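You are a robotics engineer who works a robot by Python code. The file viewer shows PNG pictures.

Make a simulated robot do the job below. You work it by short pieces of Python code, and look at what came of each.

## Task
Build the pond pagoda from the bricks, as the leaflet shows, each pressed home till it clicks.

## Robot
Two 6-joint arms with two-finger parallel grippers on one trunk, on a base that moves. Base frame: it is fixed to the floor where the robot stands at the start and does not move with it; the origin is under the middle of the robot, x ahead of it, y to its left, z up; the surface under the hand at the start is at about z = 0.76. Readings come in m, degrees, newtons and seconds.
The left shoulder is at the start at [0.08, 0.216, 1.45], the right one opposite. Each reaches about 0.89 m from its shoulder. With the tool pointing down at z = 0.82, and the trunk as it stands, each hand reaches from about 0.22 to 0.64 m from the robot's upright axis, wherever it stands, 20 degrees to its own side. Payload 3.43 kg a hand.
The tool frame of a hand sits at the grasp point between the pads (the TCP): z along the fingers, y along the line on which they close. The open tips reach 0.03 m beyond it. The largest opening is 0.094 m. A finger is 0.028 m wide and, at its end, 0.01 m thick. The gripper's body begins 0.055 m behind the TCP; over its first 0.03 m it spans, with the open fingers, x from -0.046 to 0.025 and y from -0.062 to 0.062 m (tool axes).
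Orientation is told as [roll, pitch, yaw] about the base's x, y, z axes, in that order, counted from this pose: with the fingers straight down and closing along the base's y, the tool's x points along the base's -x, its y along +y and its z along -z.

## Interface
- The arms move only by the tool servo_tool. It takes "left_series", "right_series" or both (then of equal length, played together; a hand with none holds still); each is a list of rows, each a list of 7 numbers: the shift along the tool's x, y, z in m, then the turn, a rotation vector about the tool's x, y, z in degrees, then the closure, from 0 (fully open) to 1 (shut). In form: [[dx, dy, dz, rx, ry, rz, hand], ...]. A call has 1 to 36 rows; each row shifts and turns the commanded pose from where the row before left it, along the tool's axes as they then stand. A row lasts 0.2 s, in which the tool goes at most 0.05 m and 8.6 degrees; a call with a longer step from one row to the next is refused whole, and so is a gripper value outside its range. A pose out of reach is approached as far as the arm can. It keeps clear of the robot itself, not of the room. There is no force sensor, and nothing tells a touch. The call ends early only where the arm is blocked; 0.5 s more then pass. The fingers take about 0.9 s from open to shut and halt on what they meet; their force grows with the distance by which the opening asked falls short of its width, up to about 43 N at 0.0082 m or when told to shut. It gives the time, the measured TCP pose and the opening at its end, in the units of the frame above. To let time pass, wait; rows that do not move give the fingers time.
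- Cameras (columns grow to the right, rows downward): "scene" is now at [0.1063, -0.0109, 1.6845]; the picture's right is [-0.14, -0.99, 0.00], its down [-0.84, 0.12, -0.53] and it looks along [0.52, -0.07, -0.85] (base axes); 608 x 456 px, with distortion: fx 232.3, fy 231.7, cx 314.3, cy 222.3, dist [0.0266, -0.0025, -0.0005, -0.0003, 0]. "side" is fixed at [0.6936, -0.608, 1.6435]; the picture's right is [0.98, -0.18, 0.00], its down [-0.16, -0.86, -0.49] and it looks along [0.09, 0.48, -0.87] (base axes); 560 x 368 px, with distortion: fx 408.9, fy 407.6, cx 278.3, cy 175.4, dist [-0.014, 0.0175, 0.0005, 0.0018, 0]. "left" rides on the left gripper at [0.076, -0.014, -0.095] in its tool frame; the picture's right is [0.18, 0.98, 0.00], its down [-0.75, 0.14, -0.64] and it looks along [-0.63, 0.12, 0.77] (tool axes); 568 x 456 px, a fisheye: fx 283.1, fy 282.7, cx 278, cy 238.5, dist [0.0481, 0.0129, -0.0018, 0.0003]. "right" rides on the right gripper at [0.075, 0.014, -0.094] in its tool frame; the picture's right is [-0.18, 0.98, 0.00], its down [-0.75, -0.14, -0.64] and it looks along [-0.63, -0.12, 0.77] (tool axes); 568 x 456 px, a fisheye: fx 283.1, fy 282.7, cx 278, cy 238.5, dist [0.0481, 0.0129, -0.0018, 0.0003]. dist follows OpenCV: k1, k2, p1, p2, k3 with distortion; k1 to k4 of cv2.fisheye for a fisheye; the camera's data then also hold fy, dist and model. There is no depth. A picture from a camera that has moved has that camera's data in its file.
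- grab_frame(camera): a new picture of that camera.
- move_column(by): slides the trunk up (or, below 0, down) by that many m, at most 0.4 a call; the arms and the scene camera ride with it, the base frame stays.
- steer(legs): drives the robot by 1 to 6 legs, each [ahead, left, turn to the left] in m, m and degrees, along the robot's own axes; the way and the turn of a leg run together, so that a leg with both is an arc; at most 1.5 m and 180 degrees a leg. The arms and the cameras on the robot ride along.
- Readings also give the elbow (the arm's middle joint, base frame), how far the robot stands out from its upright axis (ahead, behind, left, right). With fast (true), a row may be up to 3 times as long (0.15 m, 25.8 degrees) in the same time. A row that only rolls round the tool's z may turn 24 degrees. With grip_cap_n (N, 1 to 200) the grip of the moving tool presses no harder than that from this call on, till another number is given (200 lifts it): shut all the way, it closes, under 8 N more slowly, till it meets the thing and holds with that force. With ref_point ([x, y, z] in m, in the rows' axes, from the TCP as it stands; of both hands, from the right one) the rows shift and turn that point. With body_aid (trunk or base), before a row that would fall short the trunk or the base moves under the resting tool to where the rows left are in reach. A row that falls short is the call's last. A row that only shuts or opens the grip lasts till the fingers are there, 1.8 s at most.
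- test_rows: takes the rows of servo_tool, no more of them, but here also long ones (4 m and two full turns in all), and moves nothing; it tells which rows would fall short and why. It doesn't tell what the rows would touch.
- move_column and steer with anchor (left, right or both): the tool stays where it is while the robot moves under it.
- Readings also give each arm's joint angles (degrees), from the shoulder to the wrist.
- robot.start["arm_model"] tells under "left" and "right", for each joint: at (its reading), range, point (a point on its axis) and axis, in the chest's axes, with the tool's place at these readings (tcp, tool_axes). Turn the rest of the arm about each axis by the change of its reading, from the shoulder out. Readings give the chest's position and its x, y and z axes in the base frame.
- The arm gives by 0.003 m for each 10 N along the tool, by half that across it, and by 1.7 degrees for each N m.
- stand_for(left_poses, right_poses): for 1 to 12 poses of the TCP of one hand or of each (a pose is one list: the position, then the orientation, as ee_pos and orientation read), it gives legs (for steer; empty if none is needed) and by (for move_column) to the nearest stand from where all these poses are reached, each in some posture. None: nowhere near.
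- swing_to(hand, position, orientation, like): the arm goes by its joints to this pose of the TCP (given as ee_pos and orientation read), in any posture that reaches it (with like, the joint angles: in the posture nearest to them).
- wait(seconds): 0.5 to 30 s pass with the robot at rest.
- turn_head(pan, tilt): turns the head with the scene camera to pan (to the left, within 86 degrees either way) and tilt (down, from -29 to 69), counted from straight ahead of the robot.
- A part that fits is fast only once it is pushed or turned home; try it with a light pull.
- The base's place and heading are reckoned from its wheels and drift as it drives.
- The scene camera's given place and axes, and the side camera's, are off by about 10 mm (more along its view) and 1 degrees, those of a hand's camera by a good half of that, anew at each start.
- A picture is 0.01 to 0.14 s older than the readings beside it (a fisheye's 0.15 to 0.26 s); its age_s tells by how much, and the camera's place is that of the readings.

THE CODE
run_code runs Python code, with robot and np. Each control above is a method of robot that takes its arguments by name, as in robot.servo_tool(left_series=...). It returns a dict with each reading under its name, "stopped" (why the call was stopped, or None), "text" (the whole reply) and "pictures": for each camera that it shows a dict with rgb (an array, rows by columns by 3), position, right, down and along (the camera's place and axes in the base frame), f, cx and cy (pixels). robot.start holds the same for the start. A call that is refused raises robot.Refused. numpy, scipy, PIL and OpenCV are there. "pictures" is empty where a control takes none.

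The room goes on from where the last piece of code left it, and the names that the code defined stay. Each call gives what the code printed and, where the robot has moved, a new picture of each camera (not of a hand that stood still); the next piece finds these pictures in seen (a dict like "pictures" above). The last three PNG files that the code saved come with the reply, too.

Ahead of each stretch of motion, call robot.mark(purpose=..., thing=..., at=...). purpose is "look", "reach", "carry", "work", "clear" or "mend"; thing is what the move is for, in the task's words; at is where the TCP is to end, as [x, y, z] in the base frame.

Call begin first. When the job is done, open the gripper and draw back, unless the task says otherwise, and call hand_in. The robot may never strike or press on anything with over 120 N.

Request:
begin()

```text
The code runs in /workdir/runs/start0.
clock: 0.0
left_ee_pos: [0.5636, 0.1775, 1.0235]
left_orientation: [0.0, -0.1, 0.0]
left_gripper_width: 0.0942
left_joint angles: [-4.5, 23.8, 0.0, 90.4, 0.0, -114.2, 4.5]
left_elbow: [0.2597, 0.2008, 1.133]
right_ee_pos: [0.4659, -0.2289, 0.9731]
right_orientation: [0.0, 0.0, 0.0]
right_gripper_width: 0.0941
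right_joint angles: [2.0, 6.5, 0.0, 105.6, 0.0, -112.1, -2.0]
right_elbow: [0.1568, -0.2211, 1.0969]
trunk travel left (down, up): [-0.781, 0.059]
robot x, y, heading: [-0.0021, -0.0029, 0.1]
stands out: [0.61, 0.336, 0.307, 0.305]
chest position: [-0.0001, 0.0006, 1.4495]
chest axes: [[1.0, 0.0, -0.0002], [0.0, 1.0, 0.0], [0.0002, 0.0, 1.0]]
head pan, tilt: [-8.2, 58.2]
at 0 s; pictures: scene, right, left, side
```

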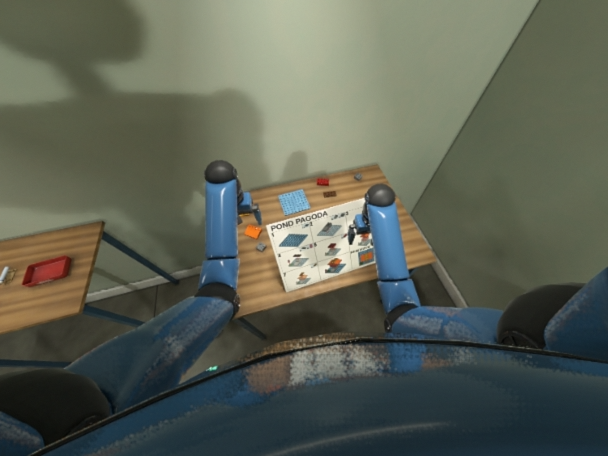

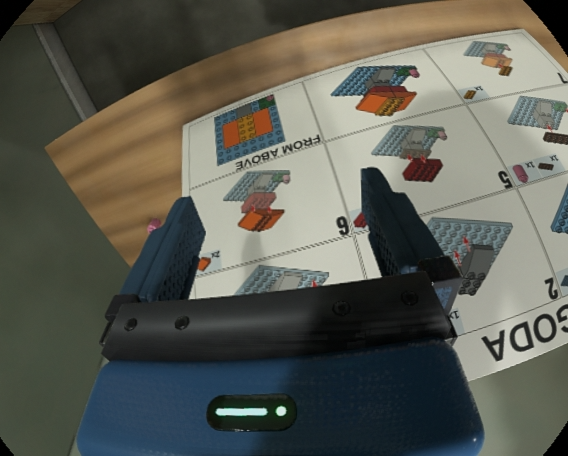

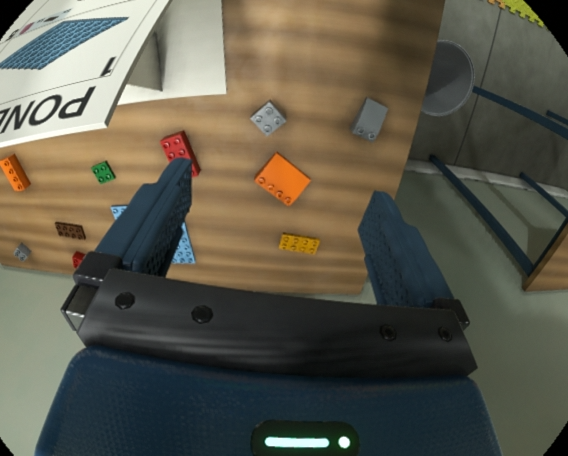

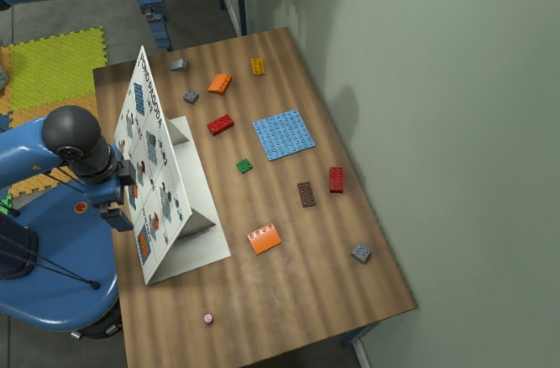

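```python
import cv2, os
from PIL import Image
print(os.getcwd())
print(robot.start.keys())
print(robot.start['text'])
P=robot.start['pictures']
for k,p in P.items():
    print(k,{kk:(v if kk!='rgb' else v.shape) for kk,v in p.items()})
def save(img,name,box=None,s=1,rot=0):
    im=img
    if box is not None:
        x0,y0,x1,y1=box; im=im[y0:y1,x0:x1]
    im=cv2.resize(np.ascontiguousarray(im),None,fx=s,fy=s,interpolation=cv2.INTER_CUBIC)
    if rot: im=np.rot90(im,rot)
    Image.fromarray(np.ascontiguousarray(im)).save(name)
save(P['scene']['rgb'],'a.png',(220,160,420,310),6)
save(P['right']['rgb'],'b.png',(160,10,568,380),3,rot=2)
save(P['side']['rgb'],'c.png',(90,20,430,350),3.5)
print(robot.start['arm_model'])
```

```text
/workdir/runs/start0
dict_keys(['stopped', 'text', 'clock', 'left_ee_pos', 'left_orientation', 'left_gripper_width', 'left_joint angles', 'left_elbow', 'right_ee_pos', 'right_orientation', 'right_gripper_width', 'right_joint angles', 'right_elbow', 'trunk travel left (down, up)', 'robot x, y, heading', 'stands out', 'chest position', 'chest axes', 'head pan, tilt', 'pictures', 'arm_model'])
clock: 0.0
left_ee_pos: [0.5636, 0.1775, 1.0235]
left_orientation: [0.0, -0.1, 0.0]
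left_gripper_width: 0.0942
left_joint angles: [-4.5, 23.8, 0.0, 90.4, 0.0, -114.2, 4.5]
left_elbow: [0.2597, 0.2008, 1.133]
right_ee_pos: [0.4659, -0.2289, 0.9731]
right_orientation: [0.0, 0.0, 0.0]
right_gripper_width: 0.0941
right_joint angles: [2.0, 6.5, 0.0, 105.6, 0.0, -112.1, -2.0]
right_elbow: [0.1568, -0.2211, 1.0969]
trunk travel left (down, up): [-0.781, 0.059]
robot x, y, heading: [-0.0021, -0.0029, 0.1]
stands out: [0.61, 0.336, 0.307, 0.305]
chest position: [-0.0001, 0.0006, 1.4495]
chest axes: [[1.0, 0.0, -0.0002], [0.0, 1.0, 0.0], [0.0002, 0.0, 1.0]]
head pan, tilt: [-8.2, 58.2]
scene {'position': array([ 0.1063, -0.0109,  1.6845]), 'right': array([-0.1418, -0.9899,  0.    ]), 'down': array([-0.8414,  0.1205, -0.5268]), 'along': array([ 0.5215, -0.0747, -0.85  ]), 'f': 232.3, 'cx': 314.3, 'cy': 222.3, 'fy': 231.7, 'dist': array([ 0.0266, -0.0025, -0.0005, -0.0003,  0.    ]), 'model': 'radial', 'age_s': 0.031, 'rgb': (456, 608, 3)}
right {'position': array([ 0.3915, -0.2152,  1.0679]), 'right': array([ 0.186 ,  0.9825, -0.0012]), 'down': array([ 0.753 , -0.1418,  0.6426]), 'along': array([ 0.6312, -0.1204, -0.7662]), 'f': 283.1, 'cx': 278.0, 'cy': 238.5, 'fy': 282.7, 'dist': array([ 0.0481,  0.0129, -0.0018,  0.0003]), 'model': 'fisheye', 'age_s': 0.168, 'rgb': (456, 568, 3)}
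left {'position': array([0.4884, 0.1634, 1.1189]), 'right': array([-1.840e-01,  9.829e-01, -3.000e-04]), 'down': array([0.7534, 0.1412, 0.6422]), 'along': array([ 0.6313,  0.118 , -0.7665]), 'f': 283.1, 'cx': 278.0, 'cy': 238.5, 'fy': 282.7, 'dist': array([ 0.0481,  0.0129, -0.0018,  0.0003]), 'model': 'fisheye', 'age_s': 0.172, 'rgb': (456, 568, 3)}
side {'position': array([ 0.6936, -0.608 ,  1.6435]), 'right': array([ 0.9833, -0.1819,  0.    ]), 'down': array([-0.1585, -0.8566, -0.4911]), 'along': array([ 0.0893,  0.4829, -0.8711]), 'f': 408.9, 'cx': 278.3, 'cy': 175.4, 'fy': 407.6, 'dist': array([-0.014 ,  0.0175,  0.0005,  0.0018,  0.    ]), 'model': 'radial', 'age_s': 0.054, 'rgb': (368, 560, 3)}
{'left': {'at': [-4.53, 23.81, 0.0, 90.43, 0.0, -114.23, 4.54], 'range': [[-107.0, 107.0], [-66.0, 124.0], [0.0, 0.0], [2.0, 147.0], [-164.0, 164.0], [-115.0, 115.0], [-172.0, 172.0]], 'point': [[0.0796, 0.2156, 0.1021], [0.0797, 0.2156, 0.0002], [0.1234, 0.2122, -0.0992], [0.2593, 0.2014, -0.3164], [0.3669, 0.1929, -0.3084], [0.5631, 0.1773, -0.2197], [0.5632, 0.1773, -0.2897]], 'axis': [[-0.0002, 0.0, 1.0], [-0.0791, -0.9969, 0.0], [0.0, 0.0, 0.0], [-0.0791, -0.9969, 0.0], [-0.9089, 0.0721, -0.4107], [-0.079, -0.9969, -0.0001], [-0.0003, 0.0, 1.0]], 'slides': [False, False, False, False, False, False, False], 'tcp': [0.5632, 0.1773, -0.4247], 'tool_axes': [[-1.0, 0.0, -0.0003], [0.0, 1.0, 0.0], [0.0003, 0.0, -1.0]]}, 'right': {'at': [2.01, 6.52, 0.0, 105.59, -0.02, -112.08, -2.05], 'range': [[-107.0, 107.0], [-66.0, 124.0], [0.0, 0.0], [2.0, 147.0], [-164.0, 164.0], [-115.0, 115.0], [-172.0, 172.0]], 'point': [[0.0796, -0.2156, 0.1021], [0.0797, -0.2156, 0.0002], [0.092, -0.216, -0.1078], [0.1576, -0.2183, -0.3556], [0.2656, -0.2221, -0.3517], [0.4655, -0.2291, -0.2703],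 [0.4656, -0.2292, -0.3403]], 'axis': [[0.0002, 0.0, -1.0], [-0.0351, -0.9994, 0.0], [0.0, 0.0, 0.0], [-0.0351, -0.9994, 0.0], [0.9258, -0.0325, 0.3766], [-0.0352, -0.9994, 0.0003], [0.0008, -0.0003, -1.0]], 'slides': [False, False, False, False, False, False, False], 'tcp': [0.4657, -0.2292, -0.4753], 'tool_axes': [[-1.0, -0.0006, -0.0008], [-0.0006, 1.0, -0.0003], [0.0008, -0.0003, -1.0]]}}
at 0 s; pictures: a.png, b.png, c.png
```

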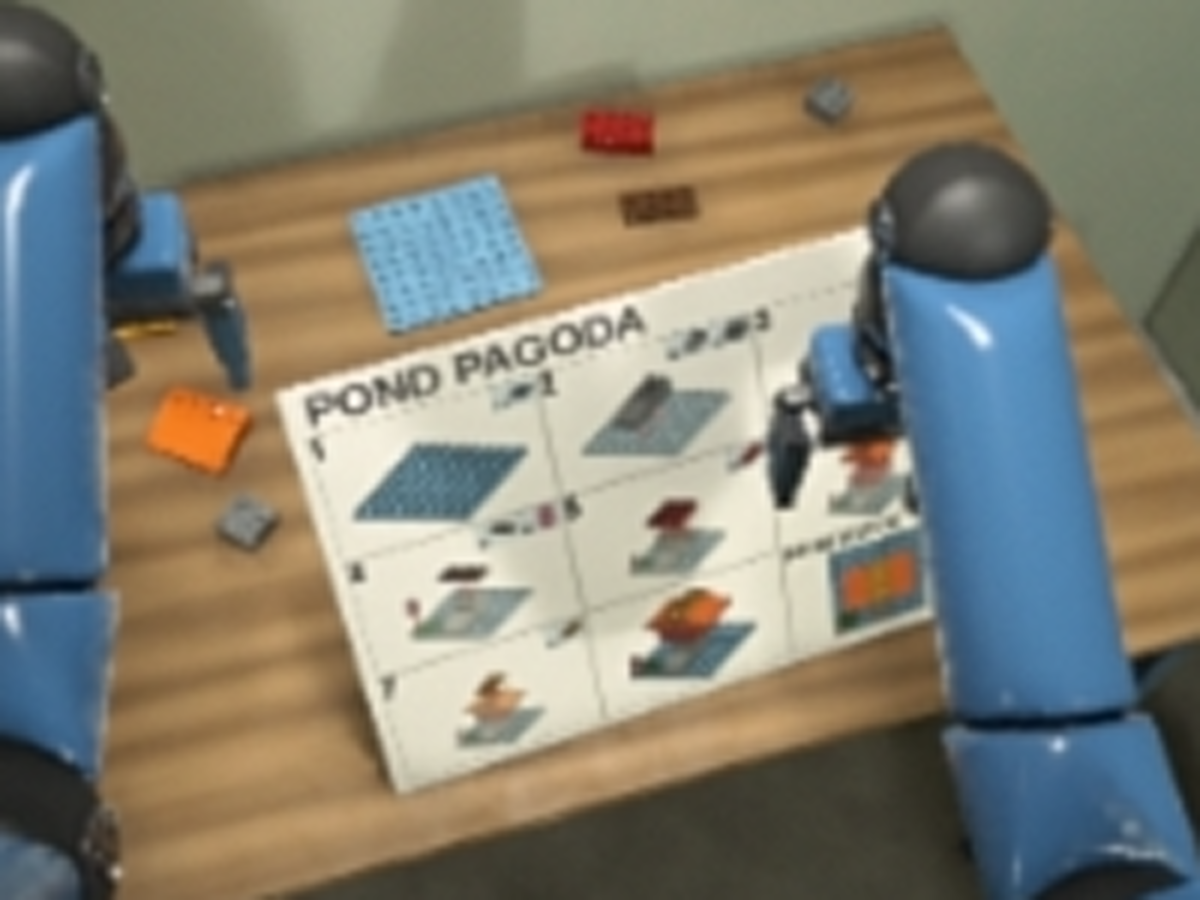

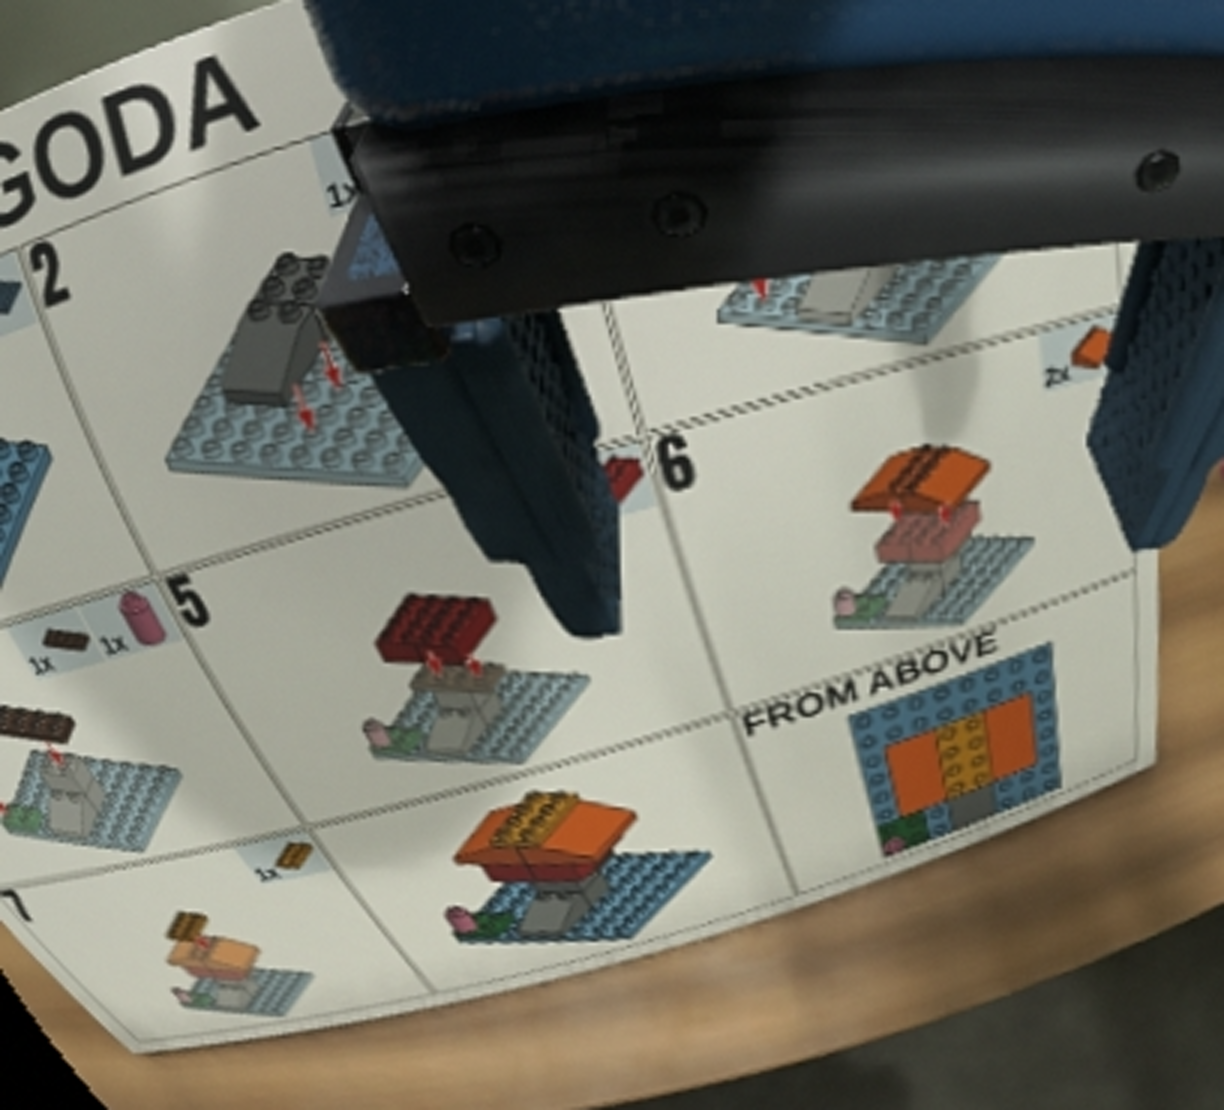

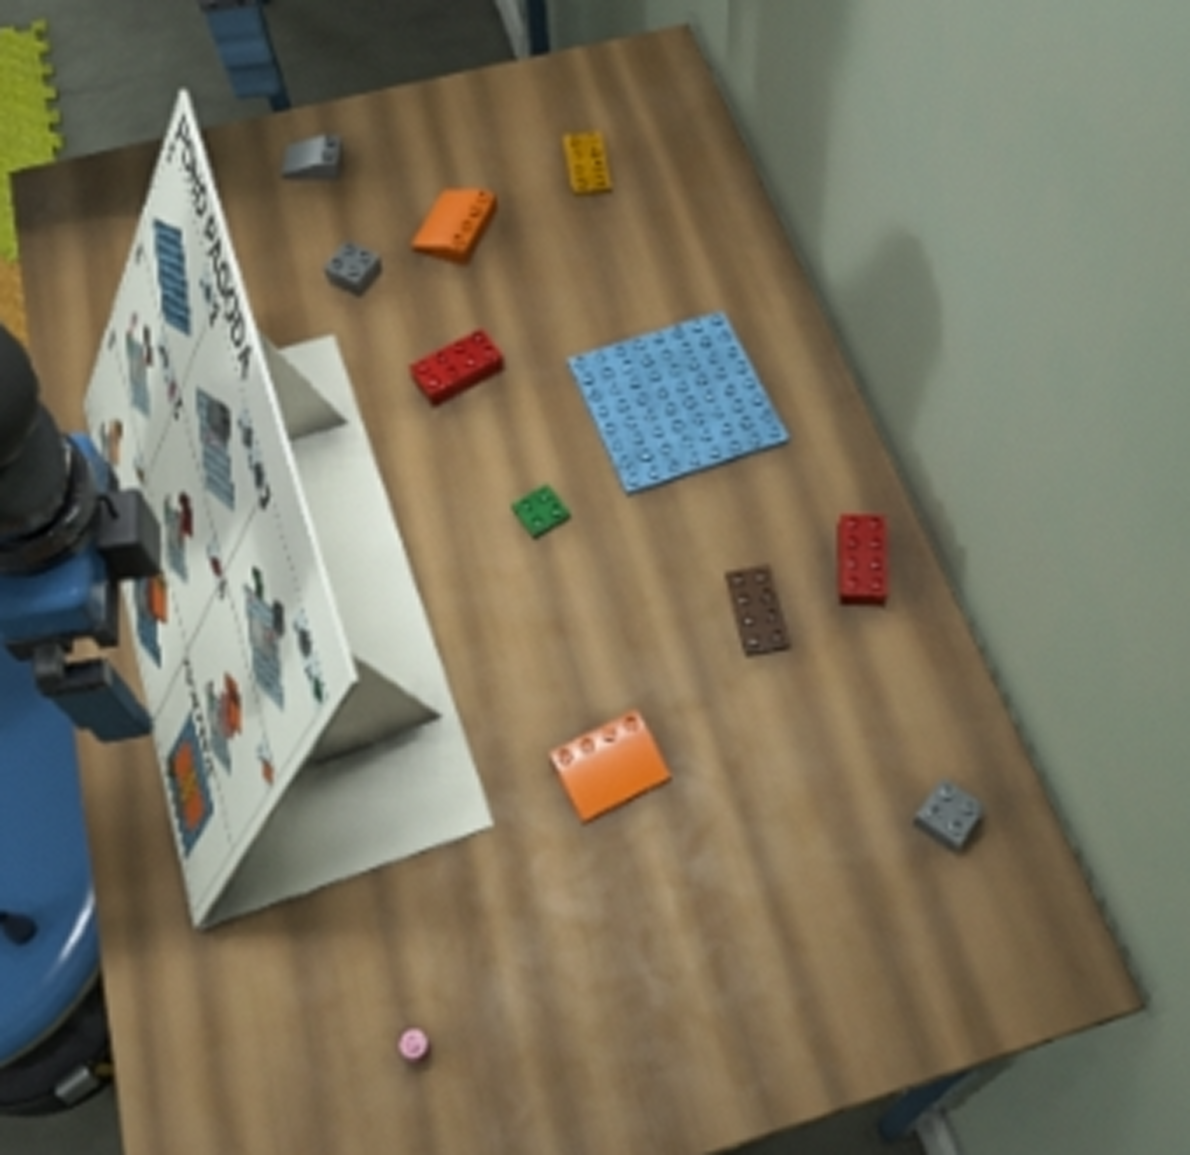

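```python
from scipy.spatial.transform import Rotation as Rot
from scipy.optimize import least_squares
def Kof(p): return np.array([[p['f'],0,p['cx']],[0,p['fy'],p['cy']],[0,0,1.]])
def Rc(p):
    R=np.array([p['right'],p['down'],p['along']],float).T
    u,s,vt=np.linalg.svd(R); return u@vt
def proj(p,X):
    X=np.atleast_2d(np.array(X,float)); Y=(X-p['position'])@Rc(p)
    d=p['dist']
    if p['model']=='fisheye':
        r=np.hypot(Y[:,0],Y[:,1]); th=np.arctan2(r,Y[:,2])
        td=th*(1+d[0]*th**2+d[1]*th**4+d[2]*th**6+d[3]*th**8)
        s=td/np.maximum(r,1e-12); x=Y[:,0]*s; y=Y[:,1]*s
    else:
        a=Y[:,0]/Y[:,2]; b=Y[:,1]/Y[:,2]; r2=a*a+b*b
        k=1+d[0]*r2+d[1]*r2**2+d[4]*r2**3
        x=a*k+2*d[2]*a*b+d[3]*(r2+2*a*a); y=b*k+d[2]*(r2+2*b*b)+2*d[3]*a*b
    return np.c_[p['f']*x+p['cx'],p['fy']*y+p['cy']]
def ray(p,uv):
    uv=np.atleast_2d(np.array(uv,float))
    d=p['dist']
    if p['model']=='fisheye':
        x=(uv[:,0]-p['cx'])/p['f']; y=(uv[:,1]-p['cy'])/p['fy']; td=np.hypot(x,y); th=td.copy()
        for i in range(15):
            f=th*(1+d[0]*th**2+d[1]*th**4+d[2]*th**6+d[3]*th**8)-td
            df=1+3*d[0]*th**2+5*d[1]*th**4+7*d[2]*th**6+9*d[3]*th**8
            th=th-f/df
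        s=np.sin(th)/np.maximum(td,1e-12); v=np.c_[x*s,y*s,np.cos(th)]
    else:
        n=cv2.undistortPoints(uv.reshape(-1,1,2),Kof(p),np.array(d,float)).reshape(-1,2)
        v=np.c_[n,np.ones(len(n))]; v/=np.linalg.norm(v,axis=1)[:,None]
    return v@Rc(p).T
def onz(p,uv,z):
    v=ray(p,uv); t=(z-p['position'][2])/v[:,2]; return p['position']+v*t[:,None]
def tri(obs):
    A=np.zeros((3,3)); b=np.zeros(3)
    for p,uv in obs:
        v=ray(p,uv)[0]; M=np.eye(3)-np.outer(v,v); A+=M; b+=M@p['position']
    X=np.linalg.solve(A,b)
    return X,[np.round(proj(p,X)[0]-np.array(uv),1) for p,uv in obs]
def rectify(p,O,U,V,w,h,res):
    us=(np.arange(int(w/res))+.5)*res; vs=(np.arange(int(h/res))+.5)*res
    uu,vv=np.meshgrid(us,vs)
    X=np.array(O)+uu[...,None]*np.array(U)+vv[...,None]*np.array(V)
    m=proj(p,X.reshape(-1,3)).reshape(uu.shape+(2,)).astype(np.float32)
    return cv2.remap(p['rgb'],m[...,0],m[...,1],cv2.INTER_CUBIC)
np.set_printoptions(precision=4,suppress=True,linewidth=160)
sc,sd,L,R=P['scene'],P['side'],P['left'],P['right']
def c2s(x,y): return (90+(x+.5)/3.5-.5,20+(y+.5)/3.5-.5)
def a2s(x,y): return (220+(x+.5)/6-.5,160+(y+.5)/6-.5)
print('plate corners')
for a,c in [((350,213),(724,313)),((497,175),(789,437)),((543,288),(630,492)),((390,335),(569,360))]:
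    print(tri([(sc,a2s(*a)),(sd,c2s(*c))]))
print('leaflet corners')
print(tri([(sc,a2s(277,392)),(sd,c2s(184,90))]))
print(tri([(sc,a2s(400,795)),(sd,c2s(84,412))]))
print('TR', onz(sd,c2s(356,680),1.0))
print('BR', tri([(R,(183,125)),(sd,c2s(197,927))]))
print('BL', tri([(R,(524,29)),(sd,c2s(84,412)),(sc,a2s(400,795))]))
print('TL', tri([(L,(107,126)),(sd,c2s(184,90)),(sc,a2s(277,392))]))
print('table corner',tri([(sc,a2s(945,27)),(sd,c2s(1143,1005))]))
print('yellow',tri([(L,(299,243)),(sd,c2s(587,161))]))
print('grey',tri([(L,(268,117)),(sd,c2s(353,263)),(sc,a2s(247,520))]))
print('green',tri([(L,(103,171)),(sd,c2s(540,509))]))
print('brown',tri([(L,(70,230)),(sd,c2s(757,609)),(sc,a2s(658,205))]))
save(L['rgb'],'a.png',(0,60,420,300),3.3,rot=2)
```

```text
plate corners
(array([0.8658, 0.0704, 0.7613]), [array([-0.9, -1. ]), array([-1.3,  2.1])])
(array([ 0.8872, -0.0558,  0.7659]), [array([-1. , -1.2]), array([-1.7,  2.7])])
(array([ 0.7651, -0.0792,  0.7634]), [array([-1.1, -1.1]), array([-1.6,  2.5])])
(array([0.7397, 0.0475, 0.7599]), [array([-1.1, -1.2]), array([-1.6,  2.5])])
leaflet corners
(array([0.5278, 0.0948, 1.0256]), [array([-1., -1.]), array([-1.1,  1.9])])
(array([0.3744, 0.0682, 0.7591]), [array([-1.4, -1.3]), array([-1.8,  2.2])])
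TR [[ 0.5988 -0.299   1.    ]]
BR (array([ 0.4573, -0.335 ,  0.7695]), [array([-1.2, -0.9]), array([ 0.7, -0.6])])
BL (array([0.3804, 0.0678, 0.7598]), [array([ 0.1, -9.6]), array([0.4, 1.9]), array([-1.4, -2.9])])
TL (array([0.5282, 0.0992, 1.02  ]), [array([-8.9,  3.6]), array([-0.2,  2.5]), array([-2. , -0.1])])
table corner (array([ 1.0066, -0.487 ,  0.7588]), [array([-0.8, -0.7]), array([-1.5,  2.3])])
yellow (array([0.7902, 0.2567, 0.7585]), [array([0.4, 0.9]), array([-0.2,  0.5])])
grey (array([0.5864, 0.1658, 0.7685]), [array([-2.6, -0.5]), array([-1.3,  2.6]), array([-2.1, -1.1])])
green (array([ 0.7033, -0.0723,  0.7574]), [array([0.3, 0.9]), array([-0.5,  0.4])])
brown (array([ 0.8401, -0.1837,  0.7548]), [array([-2.4, -0.8]), array([-0.1,  2.2]), array([-1.8, -0.5])])
at 0 s; pictures: a.png
```

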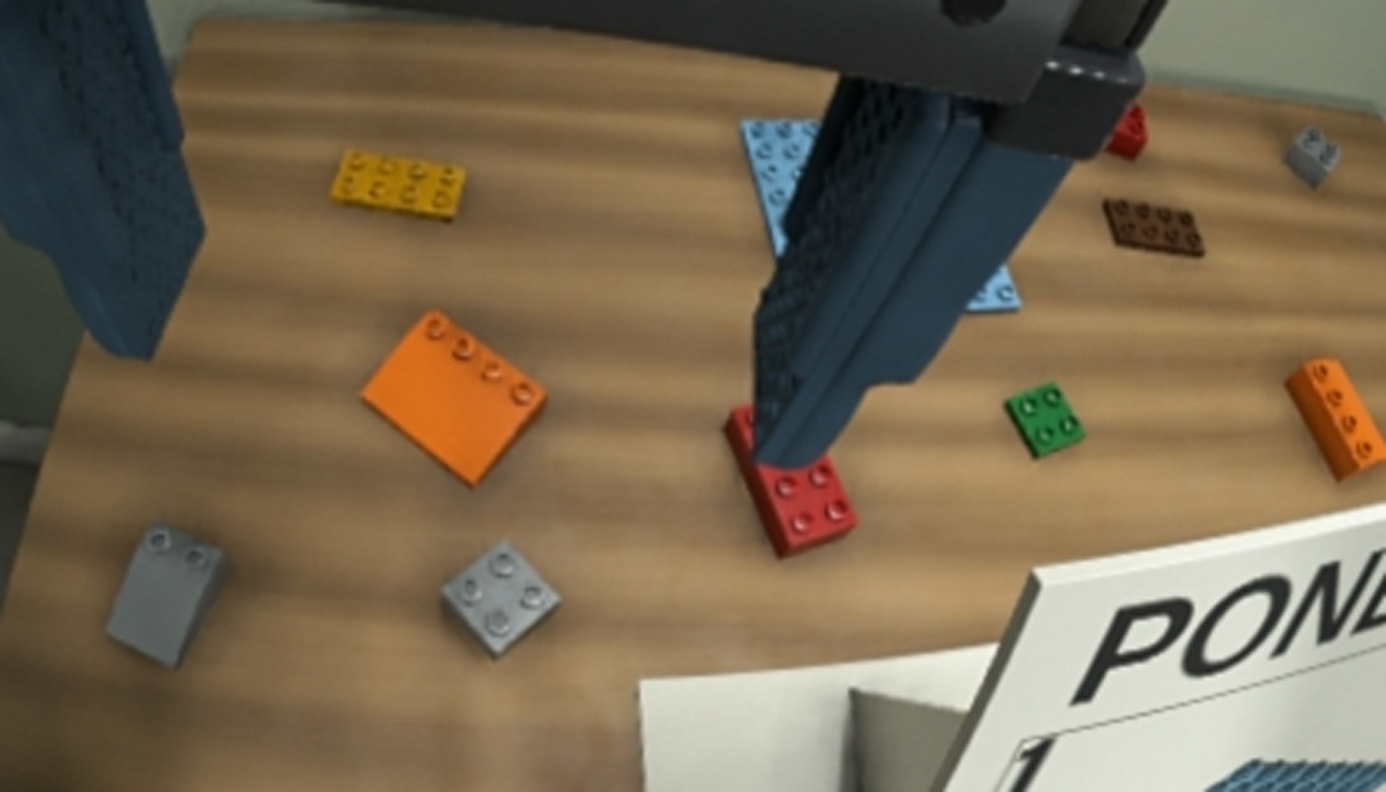

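```python
def top(p,x0,x1,y0,y1,z,res,grid=0.1):
    im=rectify(p,[x1,y1,z],[0,-1,0],[-1,0,0],y1-y0,x1-x0,res).copy()
    if grid:
        for x in np.arange(np.ceil(x0/grid)*grid,x1,grid):
            r=int((x1-x)/res); cv2.line(im,(0,r),(im.shape[1],r),(255,255,255),1); cv2.putText(im,'%.2f'%x,(2,r-2),0,0.4,(255,255,0),1)
        for y in np.arange(np.ceil(y0/grid)*grid,y1,grid):
            c=int((y1-y)/res); cv2.line(im,(c,0),(c,im.shape[0]),(255,255,255),1); cv2.putText(im,'%.2f'%y,(c+2,12),0,0.4,(255,255,0),1)
    return im
Image.fromarray(top(sc,-0.2,1.4,-1.0,1.8,0.755,0.002,0.2)).save('a.png')
Image.fromarray(top(sc,-0.6,1.6,-1.4,2.2,0.0,0.003,0.2)).save('b.png')
Image.fromarray(top(sd,0.2,1.1,-0.65,0.5,0.765,0.001,0.1)).save('c.png')
for h in ['left_poses','right_poses']:
    r=robot.stand_for(**{h:[[0.815,0,0.78,0,0,10],[0.815,0,0.9,0,0,10]]}); print(r['text'])
```

```text
legs: [[0.225, -0.225, 0.0], [0.0, 0.0, -15.0]]
by: -0.1
legs: [[0.15, 0.0, 0.0], [0.0, 0.0, 60.0]]
by: -0.1
at 0 s; pictures: scene, side, a.png, b.png, c.png
```

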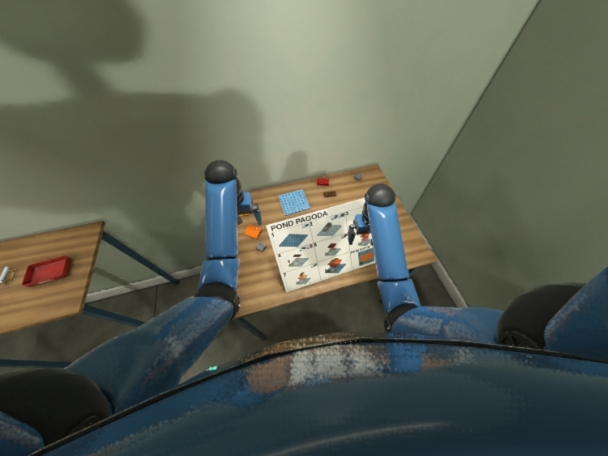

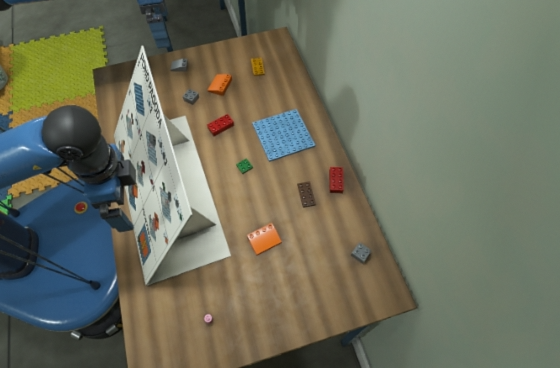

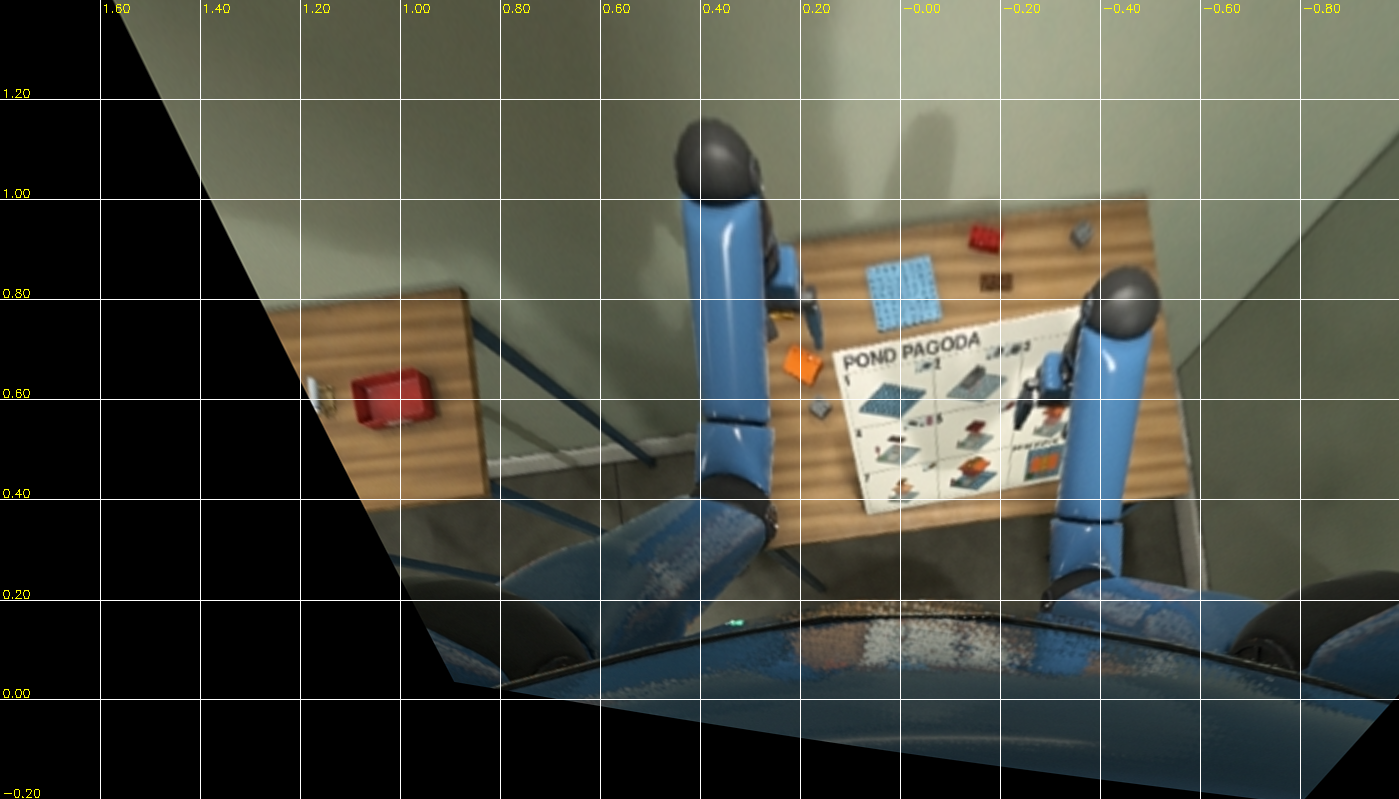

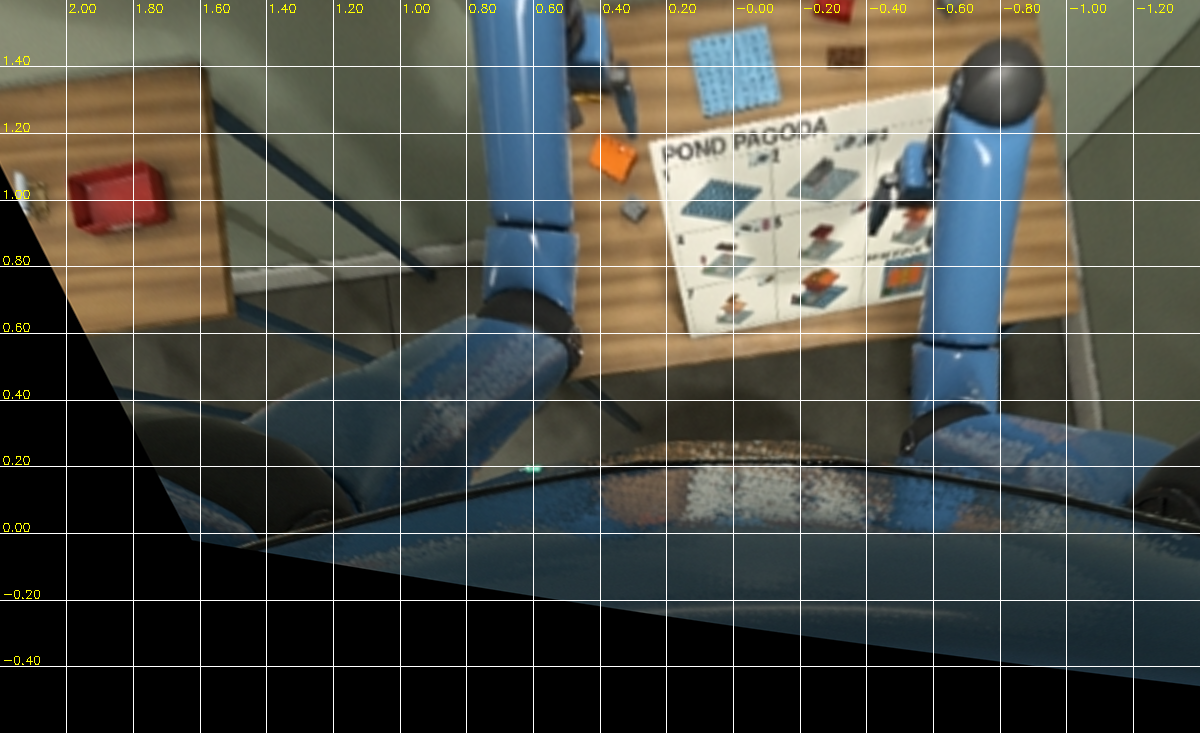

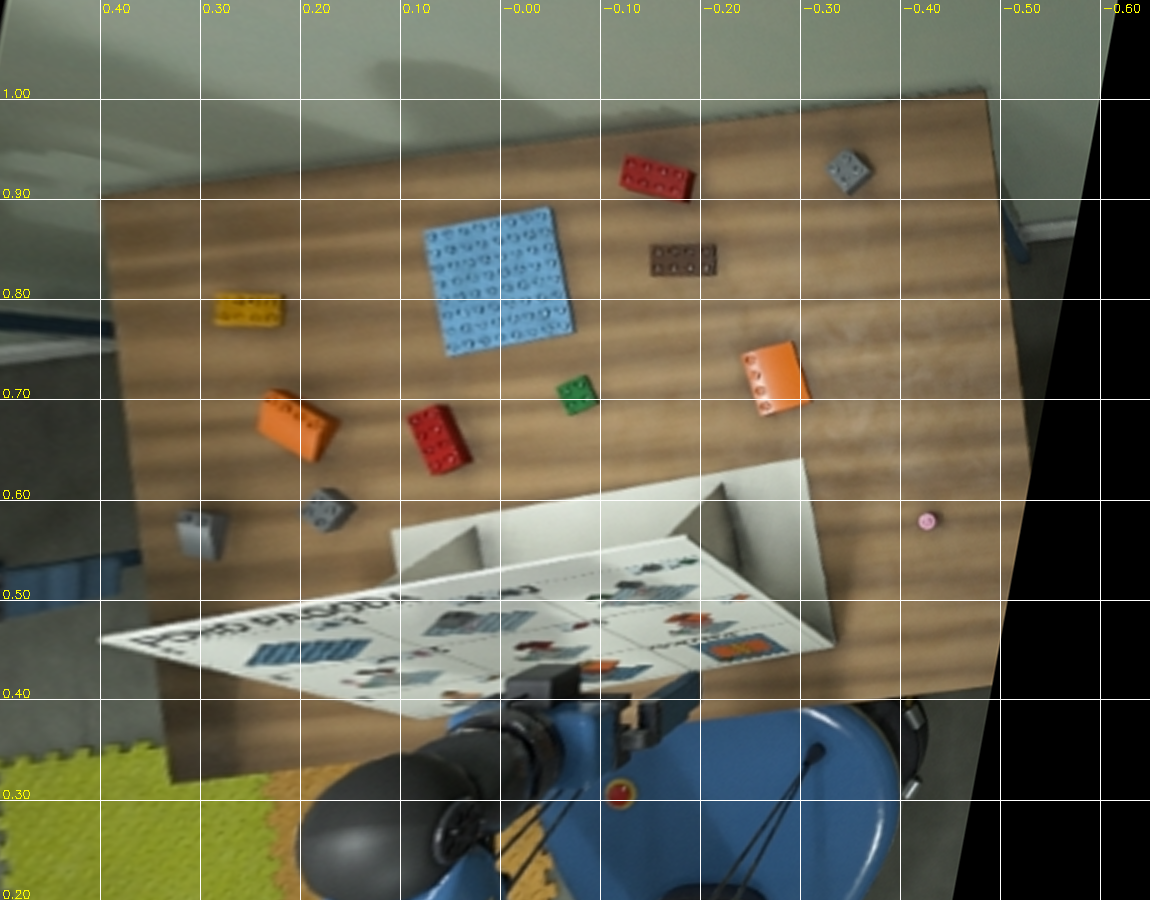

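```python
save(sd['rgb'],'a.png',(0,60,200,368),4)
for z in [0.2,0.25,0.3,0.35,0.4]:
    print(z,onz(sd,[(20,252),(38,250),(10,226),(10,280),(82,208),(97,285),(60,330),(110,300)],z)[:,:2].round(3).tolist())
# leaflet plane
BL=np.array([0.378,0.068,0.760]);BR=np.array([0.4573,-0.335,0.762]);TL=np.array([0.528,0.095,1.024])
U=(BR-BL);W=np.linalg.norm(U);U/=W;V=(BL-TL);V-=U*(V@U);H=np.linalg.norm(V);V/=H
print(W,H,U,V)
O=BL-V*H
Image.fromarray(rectify(R,O-U*0.01-V*0.01,U,V,W+0.03,H+0.03,0.0003)).save('b.png')
Image.fromarray(rectify(sd,O-U*0.01-V*0.01,U,V,W+0.03,H+0.03,0.0004)).save('c.png')
```

```text
0.2 [[-0.154, 0.046], [-0.089, 0.042], [-0.204, 0.161], [-0.176, -0.055], [0.063, 0.188], [0.13, -0.129], [0.013, -0.261], [0.177, -0.191]]
0.25 [[-0.124, 0.024], [-0.062, 0.02], [-0.173, 0.134], [-0.145, -0.074], [0.085, 0.16], [0.15, -0.146], [0.036, -0.273], [0.194, -0.205]]
0.3 [[-0.095, 0.001], [-0.035, -0.003], [-0.142, 0.107], [-0.115, -0.093], [0.107, 0.133], [0.169, -0.162], [0.06, -0.285], [0.212, -0.22]]
0.35 [[-0.065, -0.022], [-0.008, -0.025], [-0.111, 0.081], [-0.085, -0.112], [0.128, 0.105], [0.189, -0.179], [0.084, -0.297], [0.23, -0.234]]
0.4 [[-0.036, -0.044], [0.02, -0.048], [-0.08, 0.054], [-0.055, -0.131], [0.15, 0.078], [0.208, -0.196], [0.107, -0.309], [0.248, -0.248]]
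0.4107328693932347 0.3048129024417541 [ 0.1931 -0.9812  0.0049] [-0.4897 -0.1007 -0.866 ]
at 0 s; pictures: a.png, b.png, c.png
```

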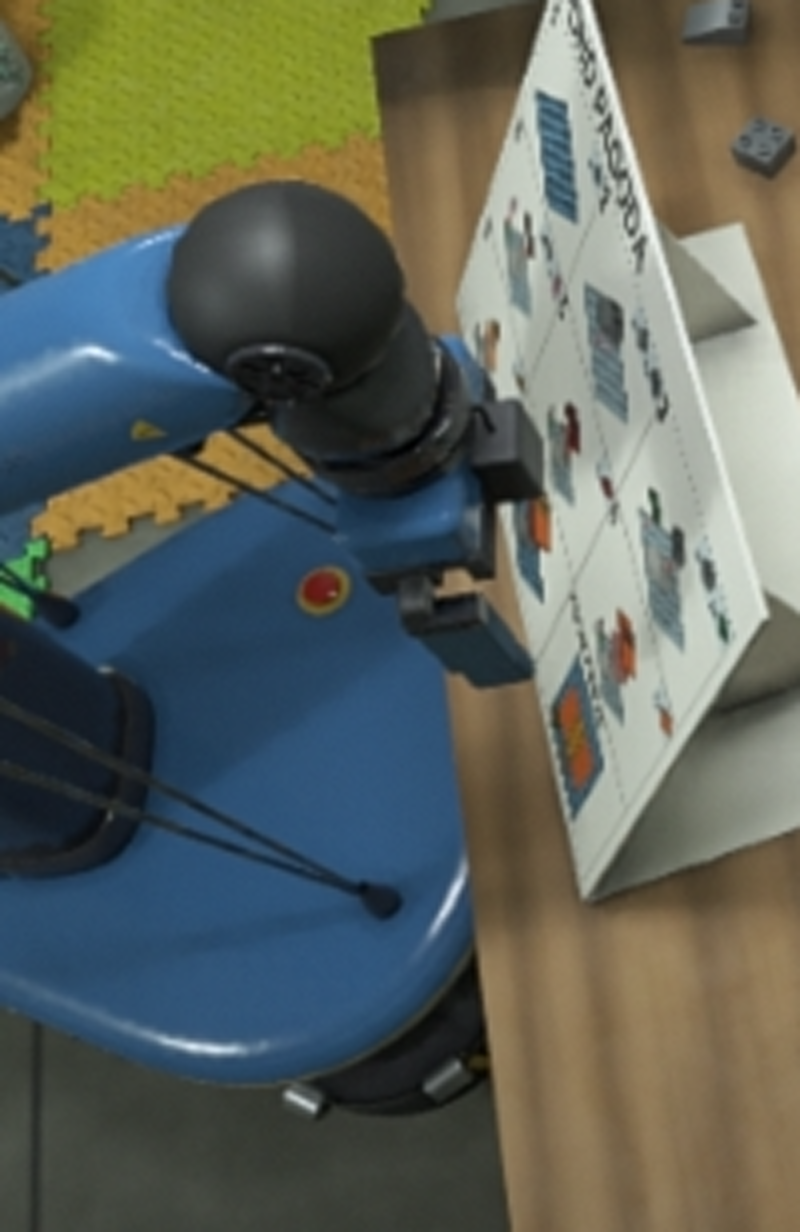

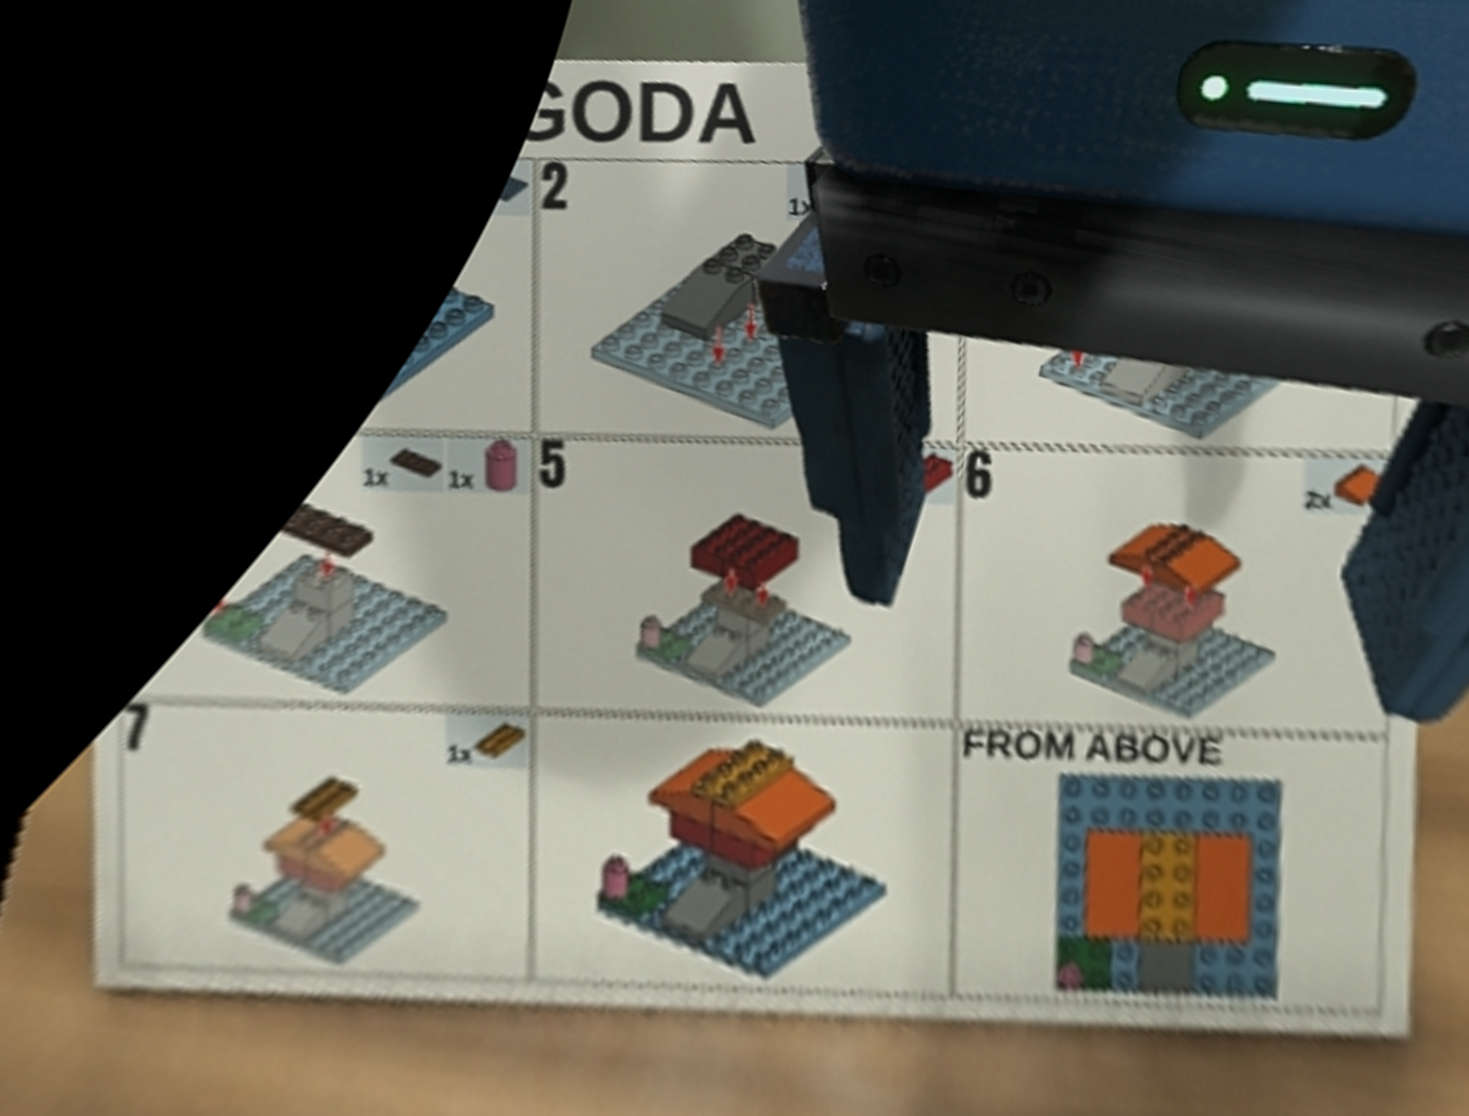

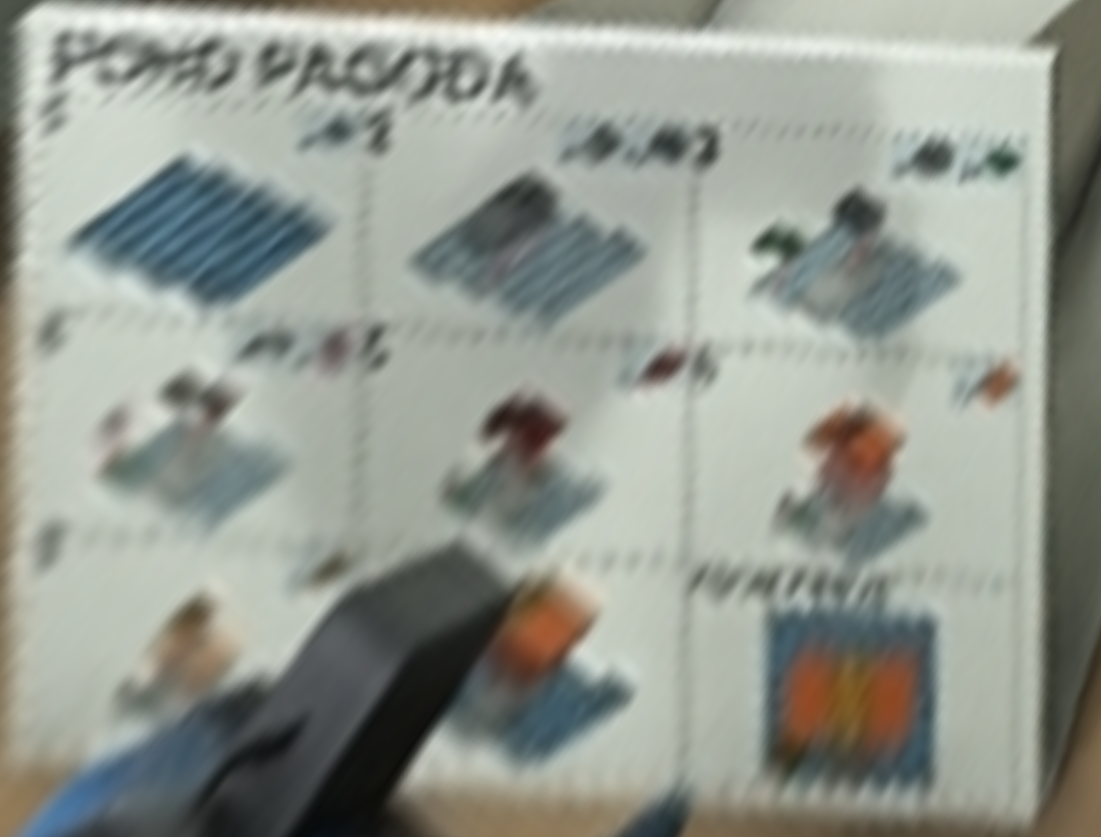

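```python
AM=robot.start['arm_model']
def fk(side,q,chest=np.array([0,0,1.4495]),heading=0.):
    m=AM[side]; T=np.eye(4); Ts=[]
    for i in range(7):
        ax=np.array(m['axis'][i],float); n=np.linalg.norm(ax)
        Ti=np.eye(4)
        if n>0:
            Ri=Rot.from_rotvec(ax/n*np.radians(q[i]-m['at'][i])).as_matrix(); p=np.array(m['point'][i])
            Ti[:3,:3]=Ri; Ti[:3,3]=p-Ri@p
        T=T@Ti; Ts.append(T.copy())
    C=np.eye(4); C[:3,:3]=Rot.from_euler('z',heading,degrees=True).as_matrix(); C[:3,3]=chest
    Ts=[C@t for t in Ts]
    ap=lambda T,p:T[:3,:3]@np.array(p)+T[:3,3]
    out={}
    out['sh']=ap(Ts[0],m['point'][1]); out['el']=ap(Ts[2],m['point'][3]); out['wr']=ap(Ts[4],m['point'][5])
    ua=np.array(m['point'][2])-np.array(m['point'][1]); ua/=np.linalg.norm(ua)
    out['ua_end']=ap(Ts[2],np.array(m['point'][1])+ua*0.362)
    fa=np.array(m['axis'][4]); fa/=np.linalg.norm(fa)
    out['fa_start']=ap(Ts[4],np.array(m['point'][5])+fa*0.318)
    out['tcp']=ap(Ts[6],m['tcp']); out['R']=Ts[6][:3,:3]@np.array(m['tool_axes']).T
    return out
def overlay(p,s,pts_r,box=None):
    im=cv2.resize(p['rgb'],None,fx=s,fy=s,interpolation=cv2.INTER_CUBIC)
    for X,r in pts_r:
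        c=proj(p,X)[0]; v=X-p['position']; d=np.linalg.norm(v); v/=d
        a=np.cross(v,[0,0,1.]); a/=np.linalg.norm(a); b=np.cross(v,a)
        t=np.linspace(0,2*np.pi,40); C=X+r*(np.outer(np.cos(t),a)+np.outer(np.sin(t),b))
        cv2.polylines(im,[((proj(p,C)+.5)*s).astype(np.int32)],True,(255,255,0),1)
    if box: im=im[int(box[1]*s):int(box[3]*s),int(box[0]*s):int(box[2]*s)]
    return im
pts=[]
for sde in ['left','right']:
    o=fk(sde,AM[sde]['at']); print(sde,o)
    for t in np.linspace(0,1,5): pts.append((o['fa_start']*(1-t)+o['wr']*t,0.04))
    for t in np.linspace(0.5,1,3): pts.append((o['sh']*(1-t)+o['ua_end']*t,0.045))
    pts.append((o['el'],0.01)); pts.append((o['tcp'],0.005)); pts.append((o['tcp']+o['R']@np.array([0,0,0.03]),0.005)); pts.append((o['tcp']+o['R']@np.array([0.076,0,-0.095]),0.01))
Image.fromarray(overlay(sc,3.5,pts,(100,140,480,370))).save('a.png')
Image.fromarray(overlay(sd,5,pts,(0,80,200,260))).save('b.png')
```

```text
left {'sh': array([0.0797, 0.2156, 1.4497]), 'el': array([0.2593, 0.2014, 1.1331]), 'wr': array([0.5631, 0.1773, 1.2298]), 'ua_end': array([0.2253, 0.2043, 1.1185]), 'fa_start': array([0.2741, 0.2002, 1.0992]), 'tcp': array([0.5632, 0.1773, 1.0248]), 'R': array([[-1.    ,  0.    ,  0.0003],
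       [ 0.    ,  1.    ,  0.    ],
       [-0.0003,  0.    , -1.    ]])}
right {'sh': array([ 0.0797, -0.2156,  1.4497]), 'el': array([ 0.1576, -0.2183,  1.0939]), 'wr': array([ 0.4655, -0.2291,  1.1792]), 'ua_end': array([ 0.1207, -0.2169,  1.09  ]), 'fa_start': array([ 0.7599, -0.2394,  1.299 ]), 'tcp': array([ 0.4657, -0.2292,  0.9742]), 'R': array([[-1.    , -0.0006,  0.0008],
       [-0.0006,  1.    , -0.0003],
       [-0.0008, -0.0003, -1.    ]])}
at 0 s; pictures: a.png, b.png
```

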